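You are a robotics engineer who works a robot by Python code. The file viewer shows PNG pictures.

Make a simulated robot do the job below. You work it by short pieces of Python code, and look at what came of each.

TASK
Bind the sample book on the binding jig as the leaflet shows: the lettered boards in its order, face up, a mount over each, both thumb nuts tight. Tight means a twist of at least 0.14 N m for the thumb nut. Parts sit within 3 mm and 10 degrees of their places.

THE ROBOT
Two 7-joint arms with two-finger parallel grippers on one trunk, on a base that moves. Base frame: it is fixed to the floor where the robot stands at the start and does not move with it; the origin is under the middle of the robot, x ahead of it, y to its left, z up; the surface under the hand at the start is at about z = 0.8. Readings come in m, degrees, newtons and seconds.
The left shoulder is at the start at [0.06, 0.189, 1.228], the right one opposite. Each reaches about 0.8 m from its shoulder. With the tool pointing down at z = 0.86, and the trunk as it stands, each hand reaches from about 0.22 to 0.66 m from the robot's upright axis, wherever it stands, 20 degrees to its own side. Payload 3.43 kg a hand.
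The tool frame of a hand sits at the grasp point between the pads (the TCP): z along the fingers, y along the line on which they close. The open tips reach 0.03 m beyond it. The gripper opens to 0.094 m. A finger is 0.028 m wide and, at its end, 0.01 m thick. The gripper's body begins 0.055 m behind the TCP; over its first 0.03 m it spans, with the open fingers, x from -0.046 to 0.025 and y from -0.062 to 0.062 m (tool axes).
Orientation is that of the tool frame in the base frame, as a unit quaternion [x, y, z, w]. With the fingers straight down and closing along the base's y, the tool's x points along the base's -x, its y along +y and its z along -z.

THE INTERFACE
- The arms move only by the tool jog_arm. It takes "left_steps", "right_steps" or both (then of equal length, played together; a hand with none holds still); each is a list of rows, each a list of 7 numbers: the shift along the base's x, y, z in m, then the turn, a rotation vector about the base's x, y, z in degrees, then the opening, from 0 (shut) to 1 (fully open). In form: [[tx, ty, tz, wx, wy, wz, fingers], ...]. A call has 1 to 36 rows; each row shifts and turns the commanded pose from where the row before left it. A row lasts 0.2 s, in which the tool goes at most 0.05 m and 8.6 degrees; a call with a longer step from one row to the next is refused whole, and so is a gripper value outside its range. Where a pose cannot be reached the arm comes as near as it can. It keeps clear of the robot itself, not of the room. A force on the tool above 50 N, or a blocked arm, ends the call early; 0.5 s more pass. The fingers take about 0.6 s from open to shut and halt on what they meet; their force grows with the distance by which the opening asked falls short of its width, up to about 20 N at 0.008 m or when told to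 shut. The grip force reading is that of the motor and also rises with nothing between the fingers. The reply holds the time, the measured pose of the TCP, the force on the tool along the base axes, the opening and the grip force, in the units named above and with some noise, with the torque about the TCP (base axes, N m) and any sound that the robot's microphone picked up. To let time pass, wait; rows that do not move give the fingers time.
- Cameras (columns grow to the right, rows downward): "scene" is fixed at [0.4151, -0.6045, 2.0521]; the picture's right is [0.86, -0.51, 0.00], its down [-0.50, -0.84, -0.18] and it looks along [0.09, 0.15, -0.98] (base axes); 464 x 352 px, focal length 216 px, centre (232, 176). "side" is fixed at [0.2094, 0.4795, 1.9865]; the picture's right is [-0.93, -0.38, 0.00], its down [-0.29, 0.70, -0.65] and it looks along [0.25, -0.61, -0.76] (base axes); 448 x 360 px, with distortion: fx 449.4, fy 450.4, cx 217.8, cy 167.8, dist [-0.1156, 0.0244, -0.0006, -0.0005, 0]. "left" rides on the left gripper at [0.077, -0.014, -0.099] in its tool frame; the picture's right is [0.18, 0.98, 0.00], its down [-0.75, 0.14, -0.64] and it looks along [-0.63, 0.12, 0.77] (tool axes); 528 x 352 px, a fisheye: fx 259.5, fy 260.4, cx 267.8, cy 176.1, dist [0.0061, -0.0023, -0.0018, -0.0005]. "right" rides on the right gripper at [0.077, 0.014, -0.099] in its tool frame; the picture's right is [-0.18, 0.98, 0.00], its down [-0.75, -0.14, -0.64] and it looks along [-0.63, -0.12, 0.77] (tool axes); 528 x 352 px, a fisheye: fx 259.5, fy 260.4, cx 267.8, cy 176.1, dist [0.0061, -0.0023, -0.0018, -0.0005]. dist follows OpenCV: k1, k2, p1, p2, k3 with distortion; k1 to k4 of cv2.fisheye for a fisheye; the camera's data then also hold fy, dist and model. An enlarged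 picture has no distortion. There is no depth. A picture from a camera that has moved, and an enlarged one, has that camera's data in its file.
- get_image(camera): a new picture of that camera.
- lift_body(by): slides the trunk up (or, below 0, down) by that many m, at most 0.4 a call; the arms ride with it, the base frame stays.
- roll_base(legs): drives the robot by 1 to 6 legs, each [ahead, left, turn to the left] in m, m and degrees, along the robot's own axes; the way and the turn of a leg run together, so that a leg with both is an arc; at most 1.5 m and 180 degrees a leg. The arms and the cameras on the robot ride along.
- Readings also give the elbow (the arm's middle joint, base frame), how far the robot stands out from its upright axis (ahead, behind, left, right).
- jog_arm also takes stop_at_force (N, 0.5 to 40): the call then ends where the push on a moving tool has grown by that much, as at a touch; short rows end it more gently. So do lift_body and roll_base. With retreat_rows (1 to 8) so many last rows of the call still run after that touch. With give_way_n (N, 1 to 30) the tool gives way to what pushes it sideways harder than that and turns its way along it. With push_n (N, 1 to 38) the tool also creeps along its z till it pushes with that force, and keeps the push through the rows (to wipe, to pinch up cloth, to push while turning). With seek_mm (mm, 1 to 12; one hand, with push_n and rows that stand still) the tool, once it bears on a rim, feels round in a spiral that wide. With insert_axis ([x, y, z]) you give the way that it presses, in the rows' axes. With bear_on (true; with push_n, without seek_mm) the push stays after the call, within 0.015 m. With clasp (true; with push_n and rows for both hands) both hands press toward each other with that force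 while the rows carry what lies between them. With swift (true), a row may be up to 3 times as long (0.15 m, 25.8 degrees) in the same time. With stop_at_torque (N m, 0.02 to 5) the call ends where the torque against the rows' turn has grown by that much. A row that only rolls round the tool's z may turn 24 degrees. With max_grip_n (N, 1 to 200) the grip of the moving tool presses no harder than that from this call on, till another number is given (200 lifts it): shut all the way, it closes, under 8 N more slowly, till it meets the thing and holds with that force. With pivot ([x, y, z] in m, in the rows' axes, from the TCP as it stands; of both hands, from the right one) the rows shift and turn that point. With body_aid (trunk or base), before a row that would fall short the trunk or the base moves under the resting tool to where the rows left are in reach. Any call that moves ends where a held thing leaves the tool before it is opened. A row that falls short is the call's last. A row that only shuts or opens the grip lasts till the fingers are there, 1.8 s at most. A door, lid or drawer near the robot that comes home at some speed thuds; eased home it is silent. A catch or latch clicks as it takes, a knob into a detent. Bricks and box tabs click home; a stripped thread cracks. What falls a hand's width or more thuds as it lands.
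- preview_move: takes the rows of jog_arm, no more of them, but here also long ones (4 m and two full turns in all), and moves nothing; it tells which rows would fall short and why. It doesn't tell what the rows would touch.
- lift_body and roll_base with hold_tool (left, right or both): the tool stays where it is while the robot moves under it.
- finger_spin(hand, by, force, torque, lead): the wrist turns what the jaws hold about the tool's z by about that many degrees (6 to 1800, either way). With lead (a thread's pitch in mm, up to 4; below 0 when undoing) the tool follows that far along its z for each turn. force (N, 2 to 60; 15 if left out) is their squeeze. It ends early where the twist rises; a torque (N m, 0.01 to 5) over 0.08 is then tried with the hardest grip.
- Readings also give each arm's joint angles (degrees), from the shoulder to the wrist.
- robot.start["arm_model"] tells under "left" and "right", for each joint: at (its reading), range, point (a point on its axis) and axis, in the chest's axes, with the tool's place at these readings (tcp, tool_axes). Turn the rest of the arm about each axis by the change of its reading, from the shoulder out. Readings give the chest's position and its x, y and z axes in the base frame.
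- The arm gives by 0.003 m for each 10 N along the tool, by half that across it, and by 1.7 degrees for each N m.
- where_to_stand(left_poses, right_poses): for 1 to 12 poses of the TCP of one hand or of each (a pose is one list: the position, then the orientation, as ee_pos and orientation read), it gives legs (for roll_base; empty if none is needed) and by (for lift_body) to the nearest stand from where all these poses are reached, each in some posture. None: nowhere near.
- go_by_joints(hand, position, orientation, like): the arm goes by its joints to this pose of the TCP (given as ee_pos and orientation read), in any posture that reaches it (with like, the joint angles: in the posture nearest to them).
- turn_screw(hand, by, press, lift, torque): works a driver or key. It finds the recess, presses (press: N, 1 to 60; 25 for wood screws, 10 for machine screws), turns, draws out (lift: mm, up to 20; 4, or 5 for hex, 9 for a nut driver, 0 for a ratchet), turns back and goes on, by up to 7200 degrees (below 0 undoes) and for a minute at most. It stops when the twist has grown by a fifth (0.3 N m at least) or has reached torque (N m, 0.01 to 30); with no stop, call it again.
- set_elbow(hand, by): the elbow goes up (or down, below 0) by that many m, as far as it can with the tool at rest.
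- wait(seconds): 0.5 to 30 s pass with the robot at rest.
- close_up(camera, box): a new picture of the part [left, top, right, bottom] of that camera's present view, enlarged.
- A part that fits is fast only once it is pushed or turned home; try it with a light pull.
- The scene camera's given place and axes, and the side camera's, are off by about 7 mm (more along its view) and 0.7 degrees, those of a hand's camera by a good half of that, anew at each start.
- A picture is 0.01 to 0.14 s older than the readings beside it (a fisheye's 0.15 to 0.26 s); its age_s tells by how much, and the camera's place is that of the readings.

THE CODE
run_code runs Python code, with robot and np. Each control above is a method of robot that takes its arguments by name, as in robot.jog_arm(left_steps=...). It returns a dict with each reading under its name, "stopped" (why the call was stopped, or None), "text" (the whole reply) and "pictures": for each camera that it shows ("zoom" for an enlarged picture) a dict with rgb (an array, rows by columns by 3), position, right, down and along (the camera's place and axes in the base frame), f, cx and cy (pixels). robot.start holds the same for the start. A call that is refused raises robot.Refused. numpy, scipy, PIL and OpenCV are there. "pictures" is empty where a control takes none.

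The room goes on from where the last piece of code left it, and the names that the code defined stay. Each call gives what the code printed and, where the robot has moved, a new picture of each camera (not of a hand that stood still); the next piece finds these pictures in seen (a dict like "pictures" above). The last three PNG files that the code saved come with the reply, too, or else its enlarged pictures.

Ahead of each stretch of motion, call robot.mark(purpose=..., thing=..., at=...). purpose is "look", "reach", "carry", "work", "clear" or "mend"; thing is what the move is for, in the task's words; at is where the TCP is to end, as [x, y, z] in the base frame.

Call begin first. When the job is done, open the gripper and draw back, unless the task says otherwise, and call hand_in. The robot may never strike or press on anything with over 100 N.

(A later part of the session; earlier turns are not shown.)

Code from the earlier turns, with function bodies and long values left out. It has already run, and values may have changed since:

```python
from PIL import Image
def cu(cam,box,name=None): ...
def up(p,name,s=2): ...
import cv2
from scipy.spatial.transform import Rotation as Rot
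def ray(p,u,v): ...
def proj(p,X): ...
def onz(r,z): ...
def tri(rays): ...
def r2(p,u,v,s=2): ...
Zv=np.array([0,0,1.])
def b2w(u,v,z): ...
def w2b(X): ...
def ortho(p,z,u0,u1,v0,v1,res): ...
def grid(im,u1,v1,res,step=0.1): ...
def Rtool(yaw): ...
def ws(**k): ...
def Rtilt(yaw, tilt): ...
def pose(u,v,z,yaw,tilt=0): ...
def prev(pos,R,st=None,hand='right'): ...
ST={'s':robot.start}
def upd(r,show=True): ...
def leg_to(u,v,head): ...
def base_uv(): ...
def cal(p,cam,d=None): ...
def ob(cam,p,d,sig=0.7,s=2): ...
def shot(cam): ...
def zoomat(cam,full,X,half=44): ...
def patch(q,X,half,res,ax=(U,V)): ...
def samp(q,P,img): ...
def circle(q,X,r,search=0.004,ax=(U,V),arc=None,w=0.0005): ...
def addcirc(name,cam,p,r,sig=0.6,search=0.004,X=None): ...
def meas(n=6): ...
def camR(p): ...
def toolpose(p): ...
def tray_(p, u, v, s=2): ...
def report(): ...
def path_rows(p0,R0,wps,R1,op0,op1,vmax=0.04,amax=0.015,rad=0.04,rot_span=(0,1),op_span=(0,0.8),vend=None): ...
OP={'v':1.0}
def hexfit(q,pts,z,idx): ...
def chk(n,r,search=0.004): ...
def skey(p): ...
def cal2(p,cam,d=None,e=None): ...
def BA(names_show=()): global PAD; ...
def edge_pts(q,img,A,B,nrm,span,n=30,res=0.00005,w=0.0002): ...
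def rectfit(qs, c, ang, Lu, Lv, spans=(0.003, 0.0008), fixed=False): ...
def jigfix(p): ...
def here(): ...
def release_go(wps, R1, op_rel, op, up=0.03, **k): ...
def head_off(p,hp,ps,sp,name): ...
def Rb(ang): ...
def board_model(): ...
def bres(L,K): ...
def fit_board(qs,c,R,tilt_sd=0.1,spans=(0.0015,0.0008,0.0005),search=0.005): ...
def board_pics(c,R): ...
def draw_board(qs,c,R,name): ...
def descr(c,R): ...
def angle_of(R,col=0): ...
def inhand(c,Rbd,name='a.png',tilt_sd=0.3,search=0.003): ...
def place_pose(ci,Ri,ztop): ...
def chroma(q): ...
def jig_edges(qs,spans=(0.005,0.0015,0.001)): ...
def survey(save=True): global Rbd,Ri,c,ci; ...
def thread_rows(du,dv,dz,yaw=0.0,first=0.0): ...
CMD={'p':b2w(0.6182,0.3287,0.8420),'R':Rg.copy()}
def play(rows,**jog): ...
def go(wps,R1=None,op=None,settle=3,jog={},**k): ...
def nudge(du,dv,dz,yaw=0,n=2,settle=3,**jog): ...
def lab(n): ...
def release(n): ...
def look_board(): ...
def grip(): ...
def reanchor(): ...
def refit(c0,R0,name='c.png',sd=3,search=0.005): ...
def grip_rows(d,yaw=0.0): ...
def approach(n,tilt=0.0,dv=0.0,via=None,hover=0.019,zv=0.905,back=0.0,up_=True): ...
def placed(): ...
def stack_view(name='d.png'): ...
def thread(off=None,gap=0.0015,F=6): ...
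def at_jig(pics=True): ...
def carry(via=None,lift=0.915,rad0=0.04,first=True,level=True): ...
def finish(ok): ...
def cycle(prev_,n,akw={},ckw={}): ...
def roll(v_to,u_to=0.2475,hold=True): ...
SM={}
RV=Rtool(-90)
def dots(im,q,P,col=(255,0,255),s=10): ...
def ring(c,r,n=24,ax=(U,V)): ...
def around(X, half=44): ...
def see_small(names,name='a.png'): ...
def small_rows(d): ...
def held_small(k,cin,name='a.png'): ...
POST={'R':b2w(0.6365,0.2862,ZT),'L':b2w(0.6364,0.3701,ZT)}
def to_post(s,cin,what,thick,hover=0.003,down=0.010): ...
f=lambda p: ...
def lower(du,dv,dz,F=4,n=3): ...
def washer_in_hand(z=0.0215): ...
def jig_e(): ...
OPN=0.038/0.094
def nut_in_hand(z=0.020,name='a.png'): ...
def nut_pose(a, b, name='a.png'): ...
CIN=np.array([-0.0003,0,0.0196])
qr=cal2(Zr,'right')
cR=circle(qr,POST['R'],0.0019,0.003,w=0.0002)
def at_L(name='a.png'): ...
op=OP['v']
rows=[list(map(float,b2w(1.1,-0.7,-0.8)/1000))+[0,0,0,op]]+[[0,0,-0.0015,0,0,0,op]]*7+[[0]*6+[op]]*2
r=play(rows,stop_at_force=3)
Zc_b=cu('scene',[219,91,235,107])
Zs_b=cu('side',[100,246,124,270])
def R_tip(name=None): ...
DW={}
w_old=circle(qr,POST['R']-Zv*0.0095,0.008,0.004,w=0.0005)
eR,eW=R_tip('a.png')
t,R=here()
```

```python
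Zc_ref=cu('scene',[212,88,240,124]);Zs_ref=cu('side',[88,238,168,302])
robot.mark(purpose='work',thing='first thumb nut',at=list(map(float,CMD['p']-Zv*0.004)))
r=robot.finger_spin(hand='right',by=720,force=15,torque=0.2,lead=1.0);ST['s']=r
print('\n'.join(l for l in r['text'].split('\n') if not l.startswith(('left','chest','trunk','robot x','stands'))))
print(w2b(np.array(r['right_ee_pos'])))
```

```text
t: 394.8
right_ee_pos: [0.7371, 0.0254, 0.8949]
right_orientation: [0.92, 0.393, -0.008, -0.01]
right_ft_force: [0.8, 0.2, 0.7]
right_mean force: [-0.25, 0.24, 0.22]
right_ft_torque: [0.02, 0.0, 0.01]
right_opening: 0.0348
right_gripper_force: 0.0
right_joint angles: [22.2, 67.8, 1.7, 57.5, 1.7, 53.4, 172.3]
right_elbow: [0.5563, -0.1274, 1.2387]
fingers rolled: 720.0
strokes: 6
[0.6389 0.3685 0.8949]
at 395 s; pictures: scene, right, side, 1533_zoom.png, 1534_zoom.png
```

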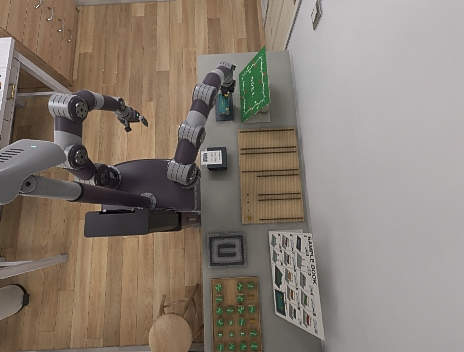

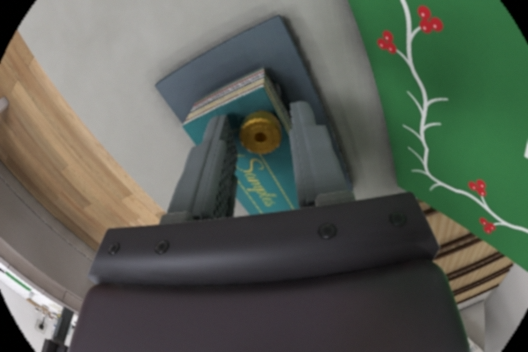

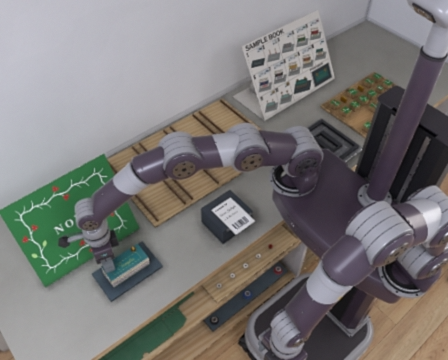

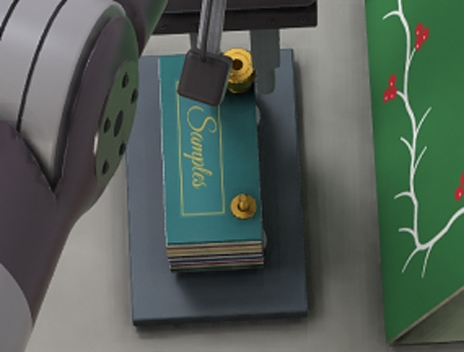

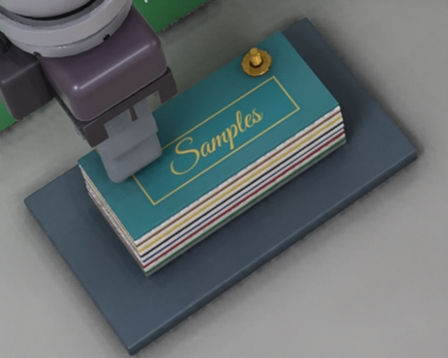

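```python
Zc2=cu('scene',[212,88,240,124]);Zs2=cu('side',[88,238,168,302])
Zc_b=cu('scene',[219,91,235,107]);Zs_b=cu('side',[100,246,124,270]);Image.fromarray(np.hstack([f(Zs_b),f(Zc_b)])).save('b.png')
Image.fromarray(np.hstack([f(dict(rgb=np.abs(Zs2['rgb'].astype(int)-Zs_ref['rgb']).astype(np.uint8))),f(dict(rgb=np.abs(Zc2['rgb'].astype(int)-Zc_ref['rgb']).astype(np.uint8)))])).save('c.png')
t,R=here();print('tool z',w2b(R[:,2]),'tcp',w2b(t));c,o_=nut_in_hand(0.0196,'a.png')
qc=cal(Zc_b,'scene')
for z in (0.8767,0.8747):
    h=circle(qc,np.r_[POST['L'][:2],z],0.0034,0.003,w=0.0008);print(z,w2b(h[0]-POST['L'])*1000,h[1])
```

```text
tool z [-0.0247  0.0016 -0.9997] tcp [0.6382 0.3693 0.8943]
groove [ 0.97 -0.85 19.6 ] r 7.31 res 0.04 | hole [ 1.43 -0.77 19.6 ] r 3.35 res 0.02 | if y=0: [ 4.61  0.   13.64]
0.8767 [ 0.2884 -1.439   8.4359] 0.003422930910517057
0.8747 [ 0.2703 -0.2373  6.4359] 0.003421545167128499
at 395 s; pictures: b.png, c.png, a.png
```

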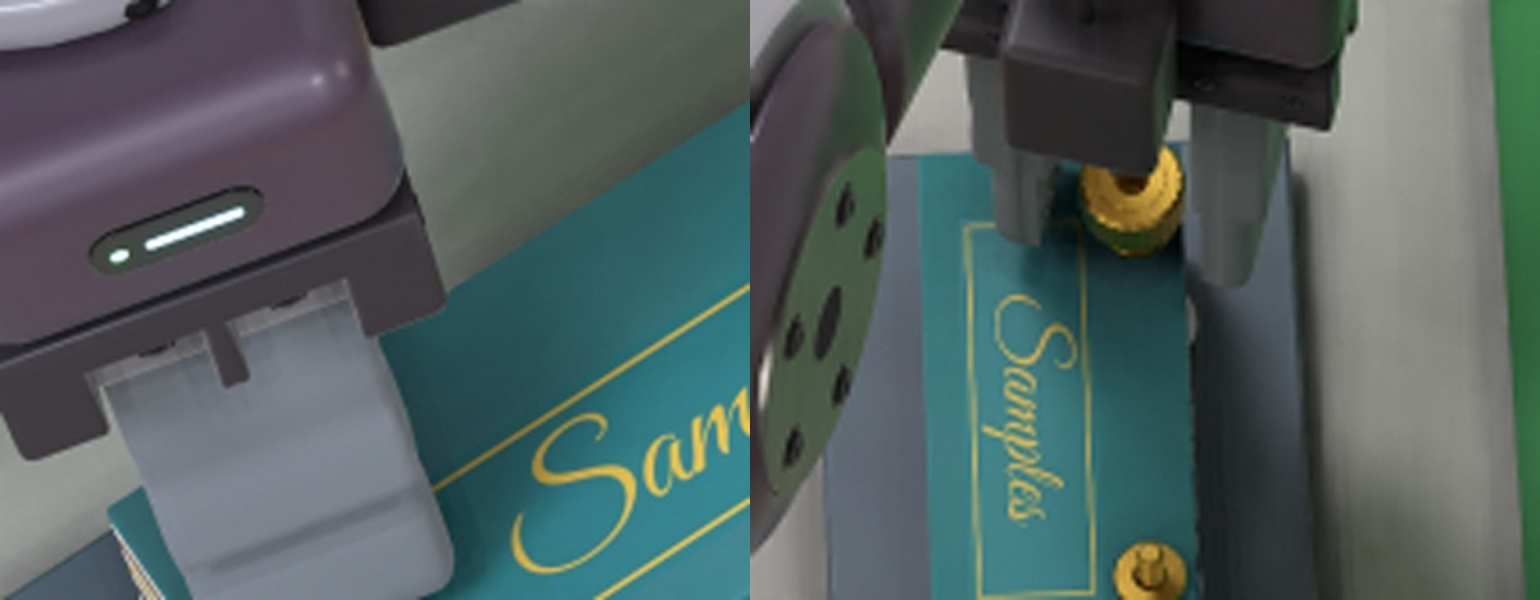

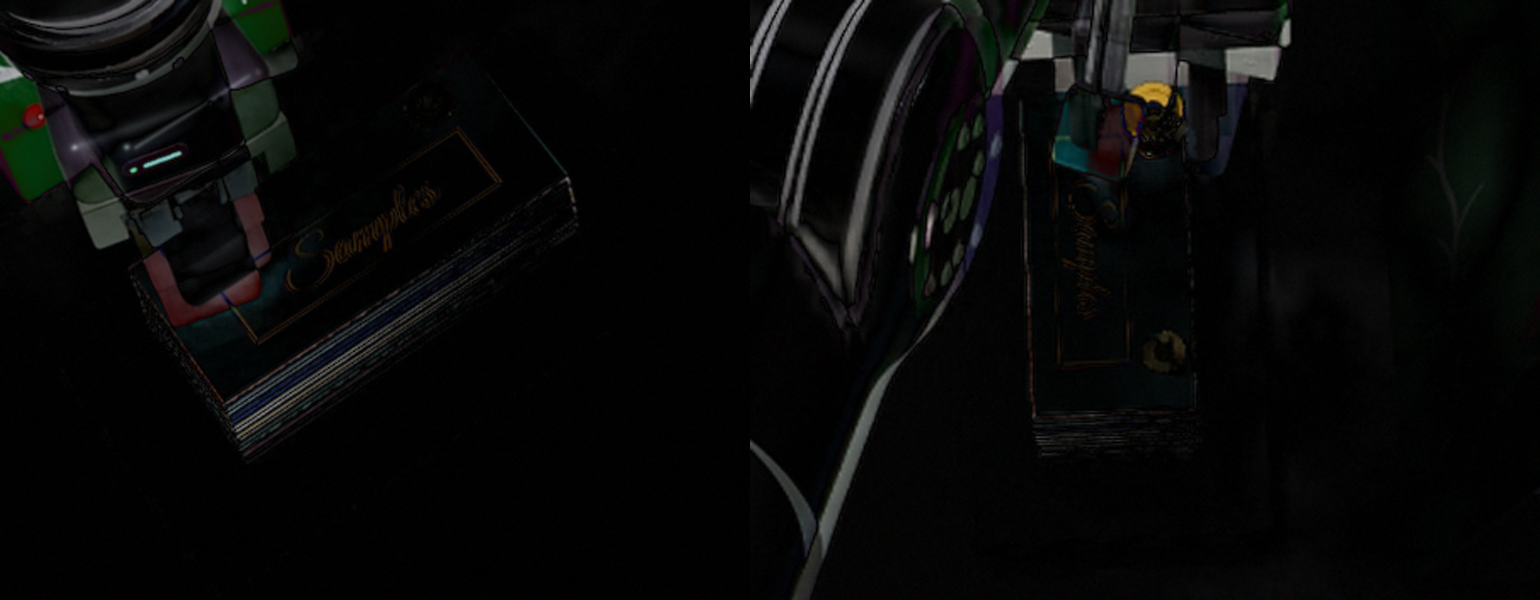

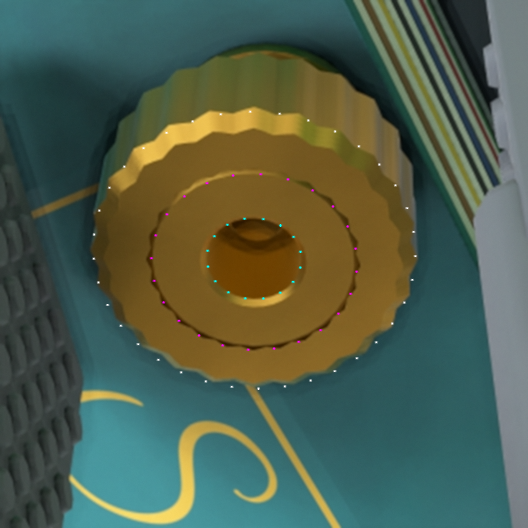

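```python
robot.mark(purpose='work',thing='first thumb nut',at=list(map(float,b2w(0.6370,0.3695,0.892))))
def spin(by,**k):
    r=robot.finger_spin(hand='right',by=by,**k);ST['s']=r
    print('\n'.join(l for l in r['text'].split('\n') if not l.startswith(('left','chest','trunk','robot x','stands'))))
    print(w2b(np.array(r['right_ee_pos'])),'tool z',w2b(Rot.from_quat(r['right_orientation']).as_matrix()[:,2]));return r
r=spin(1440,force=15,torque=0.2,lead=1.0)
def after(side='L'):
    Zc2=cu('scene',[212,88,240,124]);Zs2=cu('side',[88,238,168,302])
    Image.fromarray(np.hstack([f(Zs2),f(Zc2)])).save('b.png')
    Image.fromarray(np.hstack([f(dict(rgb=np.abs(Zs2['rgb'].astype(int)-Zs_ref['rgb']).astype(np.uint8))),f(dict(rgb=np.abs(Zc2['rgb'].astype(int)-Zc_ref['rgb']).astype(np.uint8)))])).save('c.png')
    t,R=here();print('tcp',w2b(t));return nut_in_hand(0.0196,'a.png')
after()
```

```text
t: 452.7
right_ee_pos: [0.737, 0.0278, 0.8933]
right_orientation: [0.473, 0.881, 0.001, -0.013]
right_ft_force: [1.1, 0.2, 0.6]
right_mean force: [0.02, -0.1, -0.03]
right_ft_torque: [-0.02, 0.02, -0.02]
right_opening: 0.0349
right_gripper_force: 0.0
right_joint angles: [22.2, 64.9, 9.4, 51.4, 1.8, 54.7, 95.1]
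right_elbow: [0.5553, -0.1301, 1.2316]
fingers rolled: 793.0
strokes: 7
stopped: the twist at the wrist rose to the torque asked for
[0.6377 0.3705 0.8933] tool z [-0.026   0.0021 -0.9997]
tcp [0.6382 0.3711 0.8942]
groove [ 1.46  0.15 19.6 ] r 7.41 res 0.08 | hole [ 1.88  0.01 19.6 ] r 3.48 res 0.07 | if y=0: [ 0.76  0.   20.75]
at 453 s; pictures: scene, right, side, b.png, c.png, a.png
```

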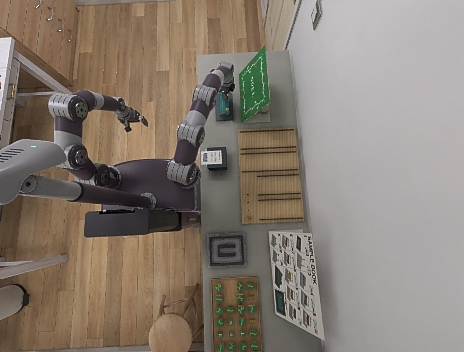

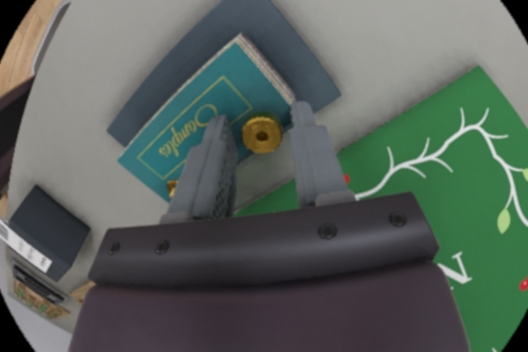

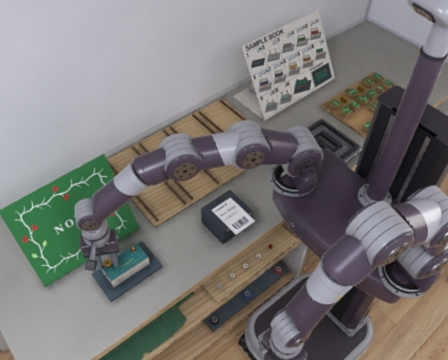

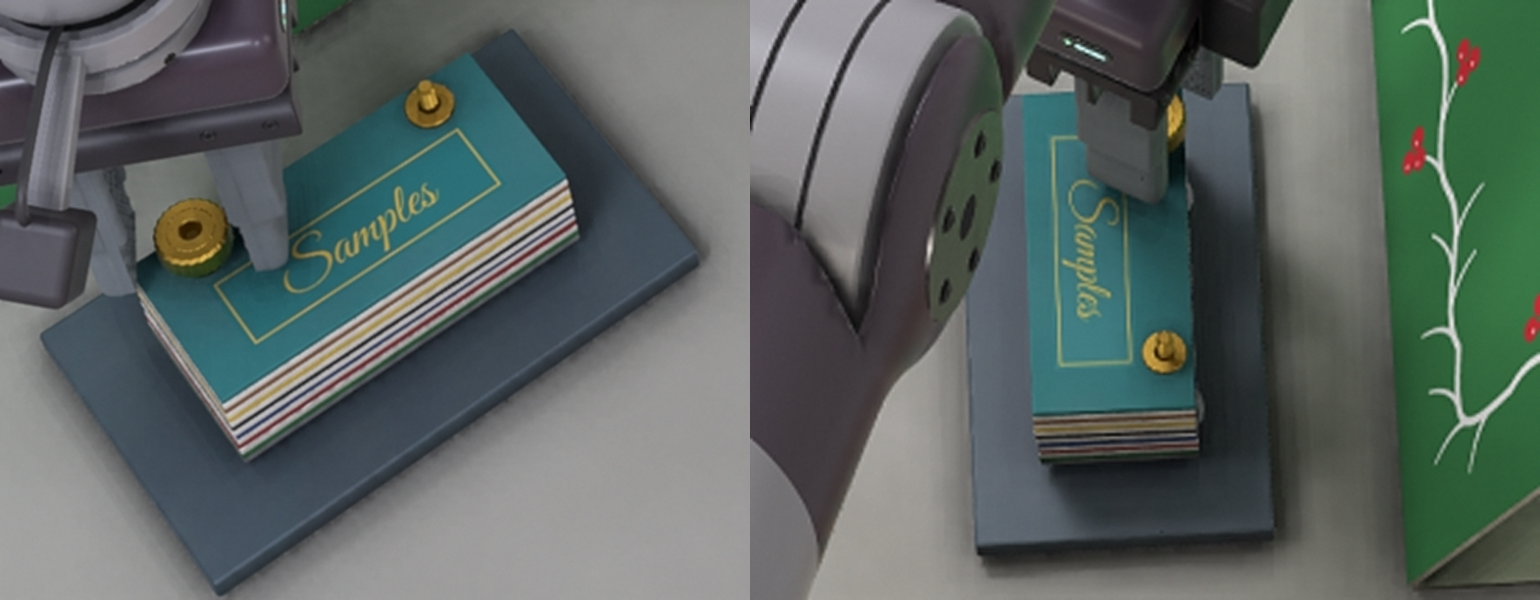

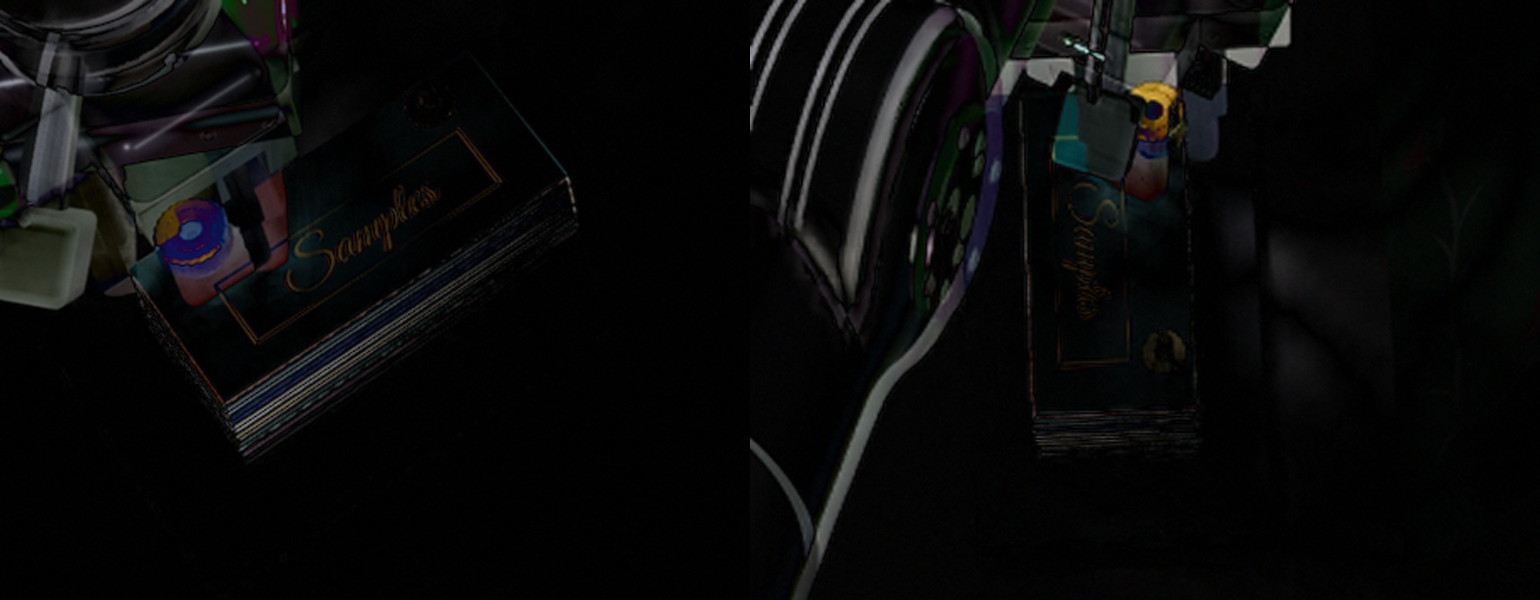

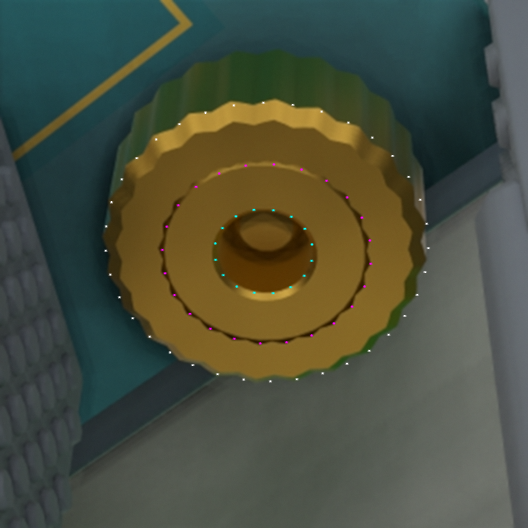

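```python
reanchor();CMD['R']=Rot.from_quat(ST['s']['right_orientation']).as_matrix();OP['v']=ST['s']['right_opening']/0.094
tg=SM['n2']+Zv*0.020
robot.mark(purpose='reach',thing='second thumb nut',at=list(map(float,tg)))
r=go([np.r_[CMD['p'][:2],0.932],b2w(0.69,0.10,0.932),np.r_[tg[:2],0.905],tg+Zv*0.016],RV,op=OPN,rad=[0.02,0.08,0.04],rot_span=(0.05,0.9),op_span=(0.25,0.7))
t,R=here();c,o_=nut_in_hand(t[2]-0.820)
Zs_k=cu('side',[104,236,144,272]);Zc_k=cu('scene',[216,92,240,116]);Image.fromarray(np.hstack([f(Zs_k),f(Zc_k)])).save('b.png')
```

```text
anchor [0.6379 0.3708 0.8937]
t 458.8 cmd [ 0.7275 -0.3537  0.856 ] cam-cmd [-1.7 -0.5  0.1] ee-cmd [ 0.5  1.2 -0.4] rot err [ 0.15  0.16 -0.1 ] open 0.0379 gf 0.2 F [0.08, 0.21, 0.04] q [126.4, 34.1, 35.0, 93.7, 0.0, 17.5, -126.4] chest 1.1537
groove [-1.42 -1.47 36.07] r 7.44 res 0.09 | hole [-1.03 -1.31 36.07] r 3.54 res 0.08 | if y=0: [ 4.87  0.   24.75]
at 459 s; pictures: scene, right, side, a.png, b.png
```

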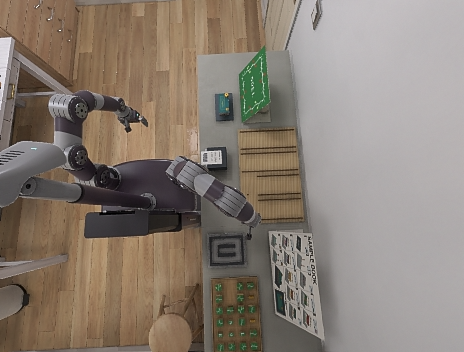

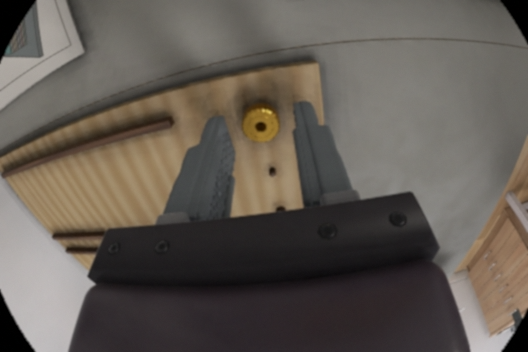

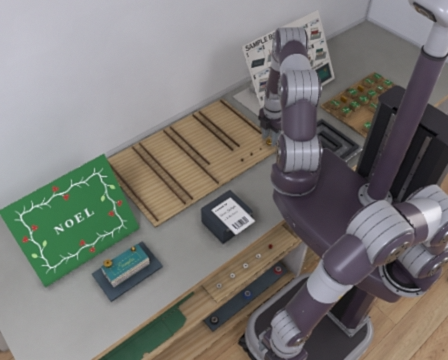

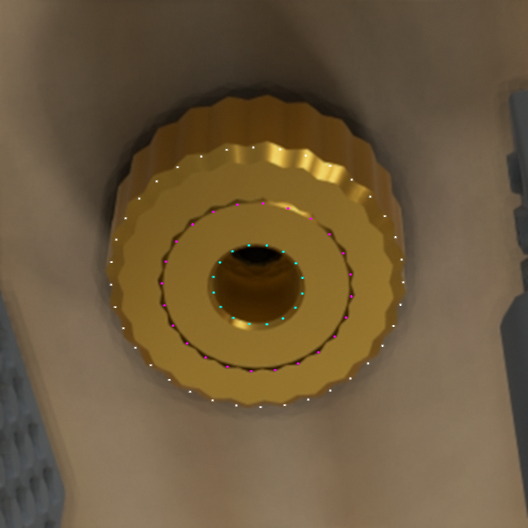

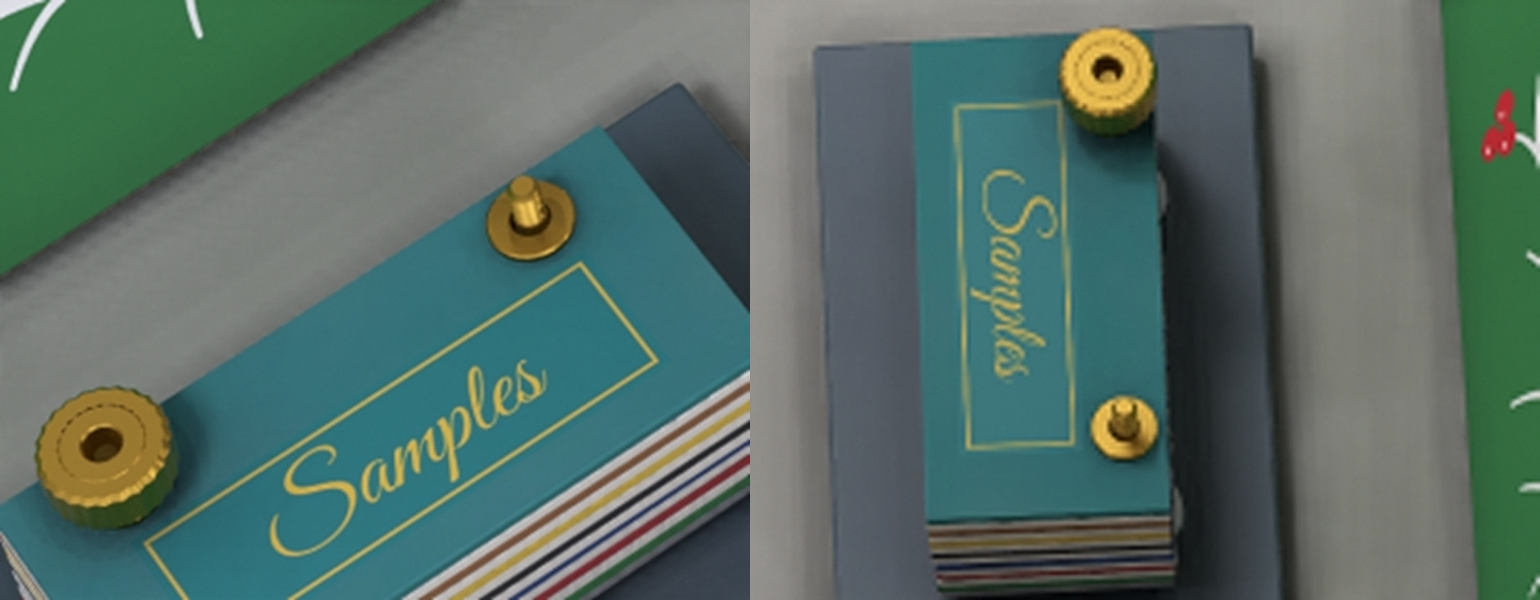

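```python
rows=small_rows(b2w(0.0006,-0.0002,-0.0146))[:3];op=0.034/0.094
for r_,o2 in zip(rows,(OPN,OPN,op)): r_[6]=o2
r=play(rows+[[0]*6+[op]]*3)
def nut_fit(z,name='a.png'):
    t,R=here();ax=(R[:,0],R[:,1]);X=t+R@[0,0,z];p=around(X,28);q=cal2(p,'right')
    g=circle(q,X,0.0073,0.004,ax=ax,w=0.0002,arc=(130,410));c=R.T@(g[0]-t);o_=R.T@(q['position']-t)
    c2=o_+(c-o_)*0.00734/g[1];print('groove',np.round(c*1000,2),'r %.2f'%(g[1]*1000),'by size',np.round(c2*1000,2));Image.fromarray(p['rgb']).save(name)
    return (c+c2)/2
t,R=here();c=nut_fit(t[2]-0.820);print(c*1000)
if abs(c[0])<0.0007 and abs(c[1])<0.0015 and c[2]<0.0215:
    r=play([[0]*6+[0.0]]*4);c_,o_=nut_in_hand(c[2],'c.png')
```

```text
t 460.0 cmd [ 0.7281 -0.3539  0.8414] cam-cmd [ 0.1 -0.6 -0.2] ee-cmd [ 1.2 -0.1  0.6] rot err [ 0.28  0.29 -0.14] open 0.0339 gf 0.1 F [-0.16, 0.25, 0.25] q [126.4, 36.5, 35.4, 92.0, -0.1, 16.5, -126.3] chest 1.1537
groove [-0.8  -0.23 21.21] r 7.30 by size [-1.23 -0.33 21.91]
[-1.0154 -0.2818 21.5592]
at 460 s; pictures: scene, right, side, a.png
```

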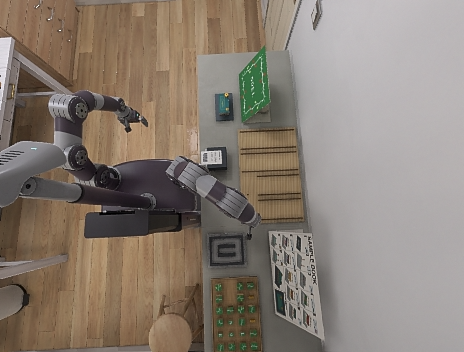

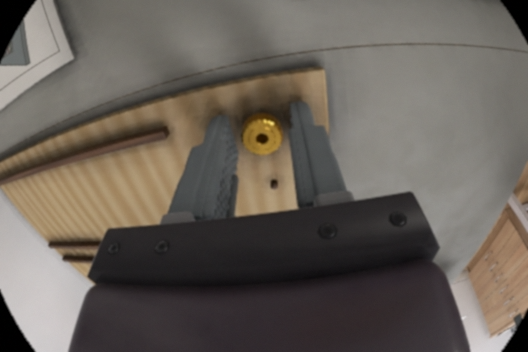

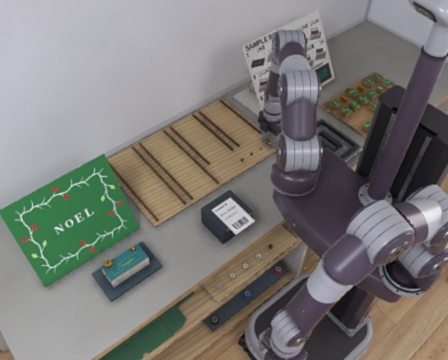

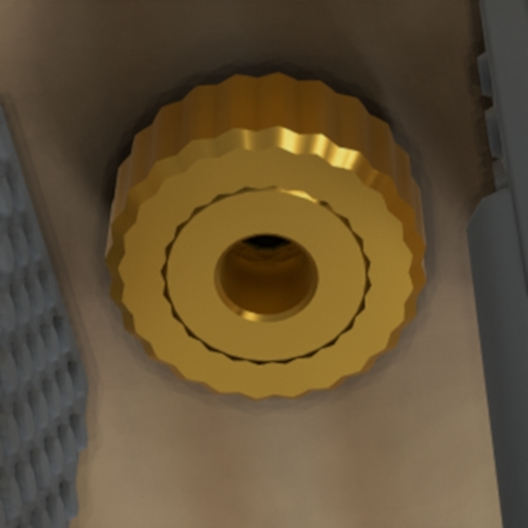

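```python
op=OP['v'];r=play([list(map(float,b2w(0.1,0.6,-1.3)/1000))+[0,0,0,op],[0]*6+[op]]+[[0]*6+[0.0]]*4)
t,R=here();print('tcp above nut top',(t[2]-0.820)*1000);c_,o_=nut_in_hand(0.020,'a.png')
```

```text
t 461.5 cmd [ 0.7282 -0.3533  0.8401] cam-cmd [-0.2 -1.   0.2] ee-cmd [ 1.6 -1.3  0.3] rot err [ 0.28  0.29 -0.08] open 0.022 gf 20.2 F [0.19, -0.03, 1.04] q [126.3, 36.9, 35.3, 91.6, -0.1, 16.6, -126.3] chest 1.1537
tcp above nut top 20.310801552326563
groove [-1.21  0.14 20.  ] r 7.32 res 0.06 | hole [-1.09  0.01 20.  ] r 3.75 res 0.00 | if y=0: [-1.86  0.   21.04]
at 462 s; pictures: scene, right, side, a.png
```

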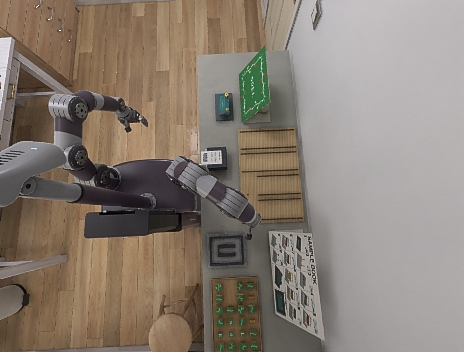

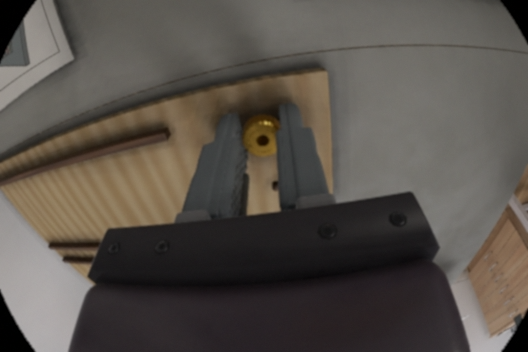

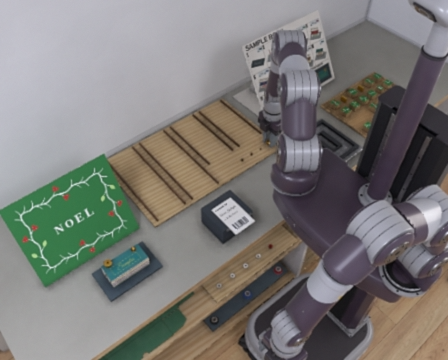

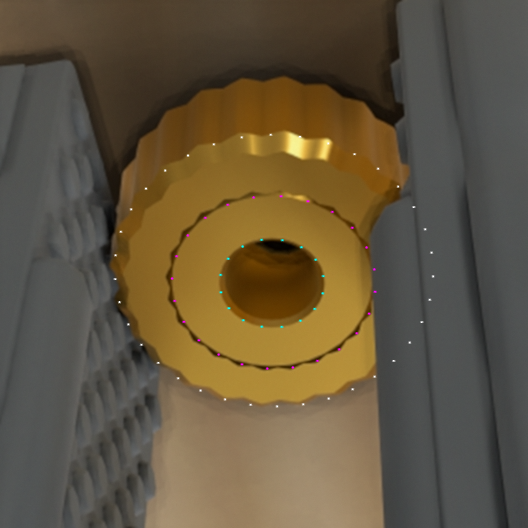

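```python
CIN=np.array([-0.0011,0,0.0199])
r=to_post('R',CIN,'second thumb nut',0.0135,hover=0.003,down=0.008)
def at_R(name='b.png'):
    e,pj=jig_e();t,R=here();c,o_=nut_in_hand(CIN[2],'a.png');c=c+[0.00012,-0.00013,0]
    Zc_b=cu('scene',[219,98,239,118]);qc=cal(Zc_b,'scene');X=t+R@c+e
    h=circle(qc,X,0.0034,0.002,w=0.0008)
    print('nut - post',np.round(w2b(X-POST['R'])*1000,2),'| scene',np.round(w2b(h[0]-POST['R'])*1000,2),'r %.2f'%(h[1]*1000))
    Zw=around(t+R@CIN-Zv*0.012,32);qw=cal2(Zw,'right');im=np.ascontiguousarray(Zw['rgb']).copy();dots(im,qw,ring(POST['R']-e-Zv*0.0094,0.008,32),(255,255,255))
    Image.fromarray(np.hstack([cv2.resize(im,(600,600)),f(Zc_b)])).save(name)
at_R()
qc=cal(Zc_k,'scene');qs_=cal(Zs_k,'side')
for nm,q_ in (('scene',qc),('side',qs_)):
    h=circle(q_,POST['R'],0.002,0.001,w=0.0005);w=circle(q_,POST['R']-Zv*0.0094,0.0078,0.0015,w=0.0008);print(nm,'tip',w2b(h[0]-POST['R'])*1000,h[1],'washer',w2b(w[0]-POST['R'])*1000,w[1])
```

```text
t 463.4 cmd [0.6362 0.2848 0.924 ] cam-cmd [  83.7 -540.2    0.1] ee-cmd [  82.6 -538.3   -0.1] rot err [-0.4   0.14 -0.07] open 0.0 gf 15.6 F [-0.3, 0.1, -1.1] q [111.8, 15.7, 36.2, 110.1, -1.7, 18.0, -110.3] chest 1.1528
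['stopped in row 8 (right hand): the held thing left the tool; the commanded pose is now the measured one']
jig e [-2.61 22.12 -9.77] [24, 24, 24] yaw -1.39
groove [-2.31 -1.09 19.9 ] r 7.24 res 0.10 | hole [-2.66 -1.88 19.9 ] r 3.13 res 0.14 | if y=0: [ 2.48  0.   12.39]
nut - post [  81.95 -517.4    26.17] | scene [  81.75 -517.53   26.17] r 3.21
scene tip [-0.238   0.3355  0.    ] 0.002043578127816415 washer [-0.3981 -0.3166 -9.4   ] 0.007692138056163139
side tip [-0.0855  0.517   0.    ] 0.0019461295687110988 washer [-1.3251  1.0996 -9.4   ] 0.007864030081266736
at 463 s; pictures: scene, right, side, a.png, b.png
```

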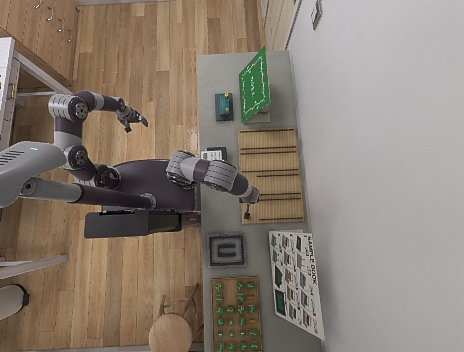

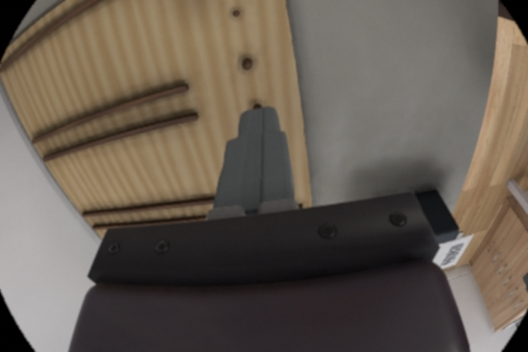

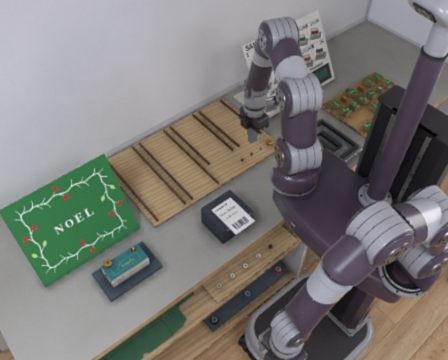

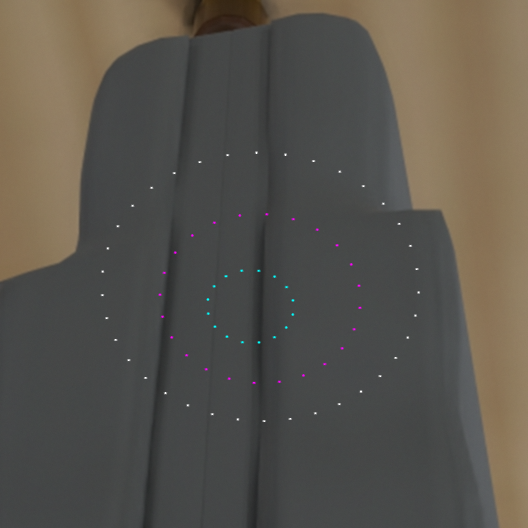

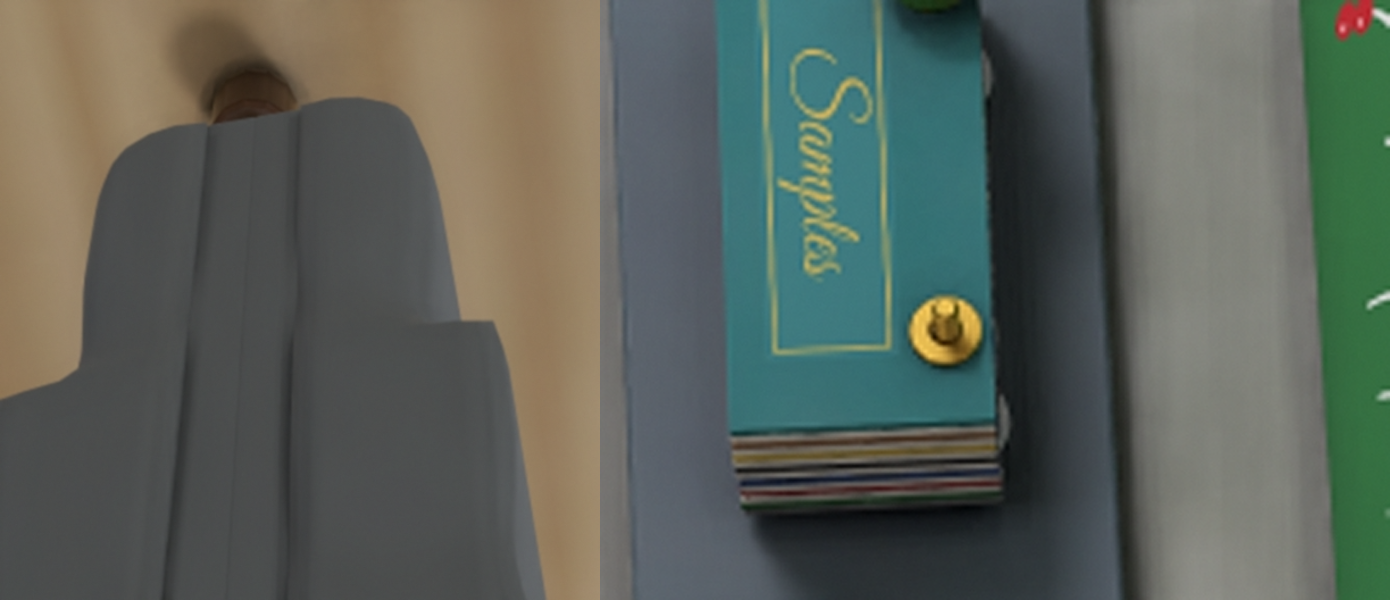

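```python
print(ST['s']['text'].split('\n')[-4:])
reanchor()
Zs_n=cu('side',[256,130,282,156]);Zc_n=cu('scene',[236,202,260,226]);Zh=around(SM['n2'],30)
Image.fromarray(np.hstack([f(Zs_n),f(Zc_n)])).save('a.png');Image.fromarray(Zh['rgb']).save('b.png')
```

```text
['stands out: [0.44, 0.263, 0.264, 0.525]', 'chest position: [0.1258, -0.291, 1.1528]', 'chest axes: [[0.4725, 0.8813, 0.0016], [-0.8813, 0.4725, 0.0015], [0.0005, -0.0021, 1.0]]', 'stopped in row 8 (right hand): the held thing left the tool; the commanded pose is now the measured one']
anchor [ 0.7193 -0.2545  0.924 ]
at 463 s; pictures: a.png, b.png
```

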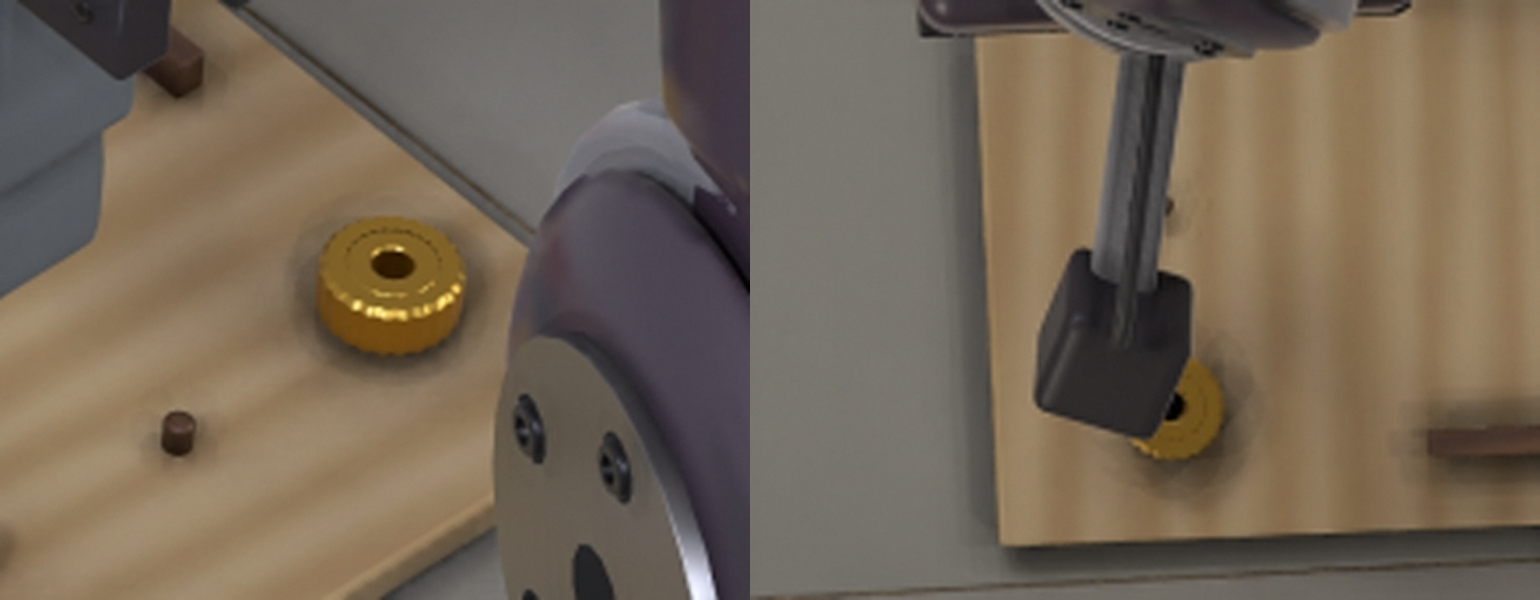

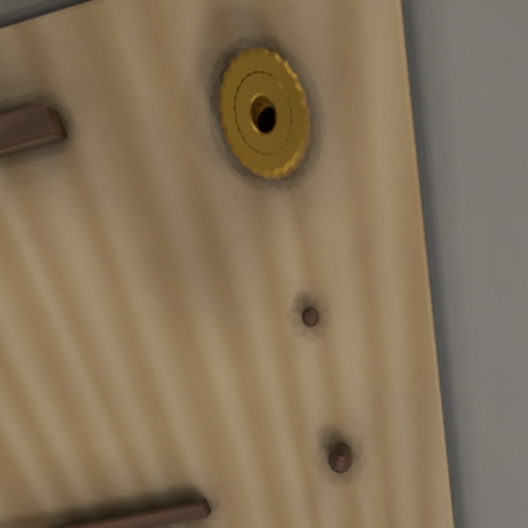

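```python
h=circle(cal(Zs_n,'side'),SM['n2'],0.0033,0.002,w=0.0006);print('side',w2b(h[0]-SM['n2'])*1000,h[1])
h=circle(cal2(Zh,'right'),SM['n2'],0.0114,0.004);print('hand',w2b(h[0]-SM['n2'])*1000,h[1])
tg=SM['n2']+Zv*0.019
robot.mark(purpose='mend',thing='second thumb nut',at=list(map(float,tg)))
r=go([np.r_[tg[:2],0.90],tg+Zv*0.016],RV,op=OPN,rad=[0.04],op_span=(0,0.5),amax=0.012)
t,R=here();c=nut_fit(t[2]-0.820);print(c*1000)
```

```text
side [-0.7681 -0.4171  0.    ] 0.003276636424550481
hand [ 0.4742 -4.5464  0.    ] 0.011305414008275765
t 465.5 cmd [ 0.7275 -0.3537  0.855 ] cam-cmd [-1.2  1.2  0.4] ee-cmd [-0.7  1.8 -0.2] rot err [-0.36  0.05 -0.07] open 0.0381 gf 0.1 F [-0.01, -0.12, 0.24] q [126.0, 33.7, 35.5, 93.9, -1.2, 16.7, -125.0] chest 1.1531
groove [ 0.72 -0.83 35.41] r 7.42 by size [ 1.56 -0.63 33.86]
[ 1.144  -0.7302 34.6348]
at 466 s; pictures: scene, right, side, a.png
```

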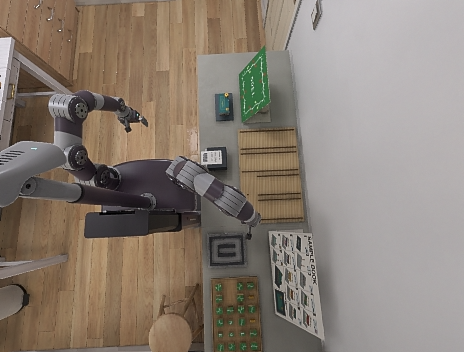

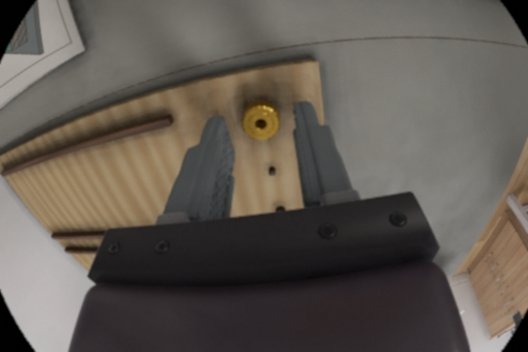

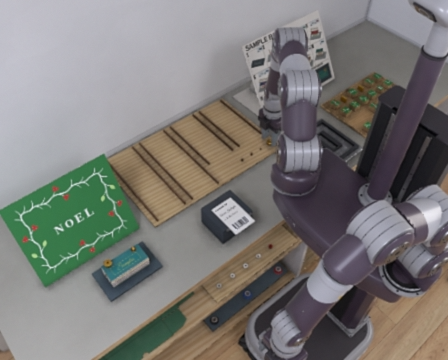

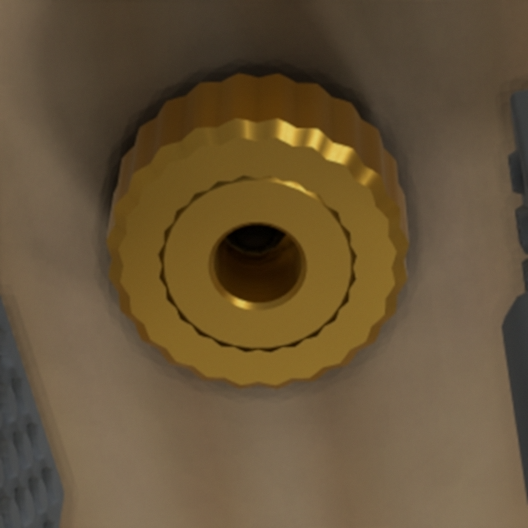

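```python
rows=small_rows(b2w(0.0004,-0.0002,-0.0157))[:3];op=0.034/0.094
for r_,o2 in zip(rows,(OPN,OPN,op)): r_[6]=o2
r=play(rows+[[0]*6+[op]]*3)
t,R=here();c=nut_fit(t[2]-0.820);print(c*1000)
if abs(c[0])<0.0008 and abs(c[1])<0.001 and c[2]<0.021:
    r=play([[0]*6+[0.0]]*4);c_,o_=nut_in_hand(c[2],'c.png')
```

```text
t 466.8 cmd [ 0.7279 -0.3539  0.8393] cam-cmd [-2.1  0.3  0.9] ee-cmd [0.1 1.2 0.6] rot err [-0.36  0.17 -0.07] open 0.0339 gf 0.1 F [0.2, -0.63, -0.24] q [126.1, 36.2, 36.0, 92.2, -1.4, 15.4, -124.8] chest 1.1531
groove [ 0.42 -0.86 20.17] r 7.42 by size [ 1.2  -0.68 18.91]
[ 0.8093 -0.7659 19.5415]
at 467 s; pictures: scene, right, side, a.png
```

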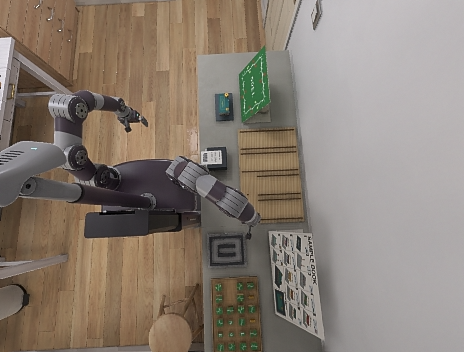

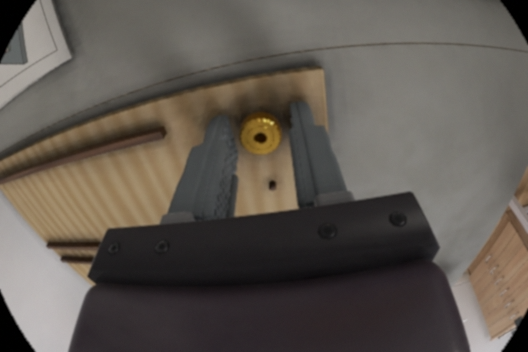

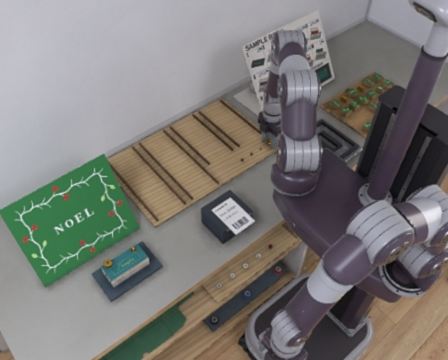

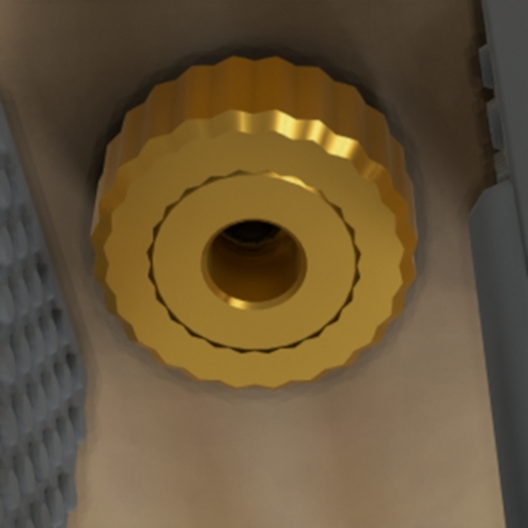

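```python
op=OP['v'];r=play([list(map(float,b2w(0.6,-0.3,-0.3)/1000))+[0,0,0,op],[0]*6+[op]]+[[0]*6+[0.0]]*4)
c_,o_=nut_in_hand(0.0195,'a.png');F=np.array(r.get('right_mean force',r['right_ft_force']));print('F bench',w2b(F))
if np.linalg.norm(F[:2])<1.5:
    r=play([list(map(float,b2w(0,0.15,2.0)/1000))+[0,0,0,0.0]]*2+[[0,0,0.003,0,0,0,0.0]]*3+[[0]*6+[0.0]]*2,stop_at_force=4)
    c_,o_=nut_in_hand(0.0195,'b.png');Zs_n=cu('side',[256,130,282,156],'c.png')
```

```text
t 468.5 cmd [ 0.7285 -0.3542  0.839 ] cam-cmd [-0.9 -0.2  1. ] ee-cmd [-0.8  1.6 -0. ] rot err [-0.34  0.18 -0.06] open 0.0221 gf 20.0 F [-0.18, -0.12, 0.16] q [126.0, 36.4, 35.9, 92.0, -1.5, 15.6, -124.7] chest 1.1531
groove [-0.1  0.1 19.5] r 7.40 res 0.04 | hole [ 0.01 -0.03 19.5 ] r 3.75 res 0.01 | if y=0: [-0.57  0.   20.26]
F bench [-0.1026 -0.1905  0.16  ]
t 470.1 cmd [ 0.7285 -0.3539  0.852 ] cam-cmd [-0.2 -0.3 -0.2] ee-cmd [-0.5  1.1 -1.1] rot err [-0.29  0.24 -0.11] open 0.0221 gf 20.2 F [0.27, -0.38, -0.67] q [126.0, 34.7, 35.4, 93.0, -1.4, 16.9, -124.8] chest 1.1531
groove [-0.13  0.05 19.5 ] r 7.38 res 0.05 | hole [ 0.05 -0.05 19.5 ] r 3.79 res 0.01 | if y=0: [-0.36  0.   19.87]
at 470 s; pictures: scene, right, side, a.png, b.png, c.png
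```

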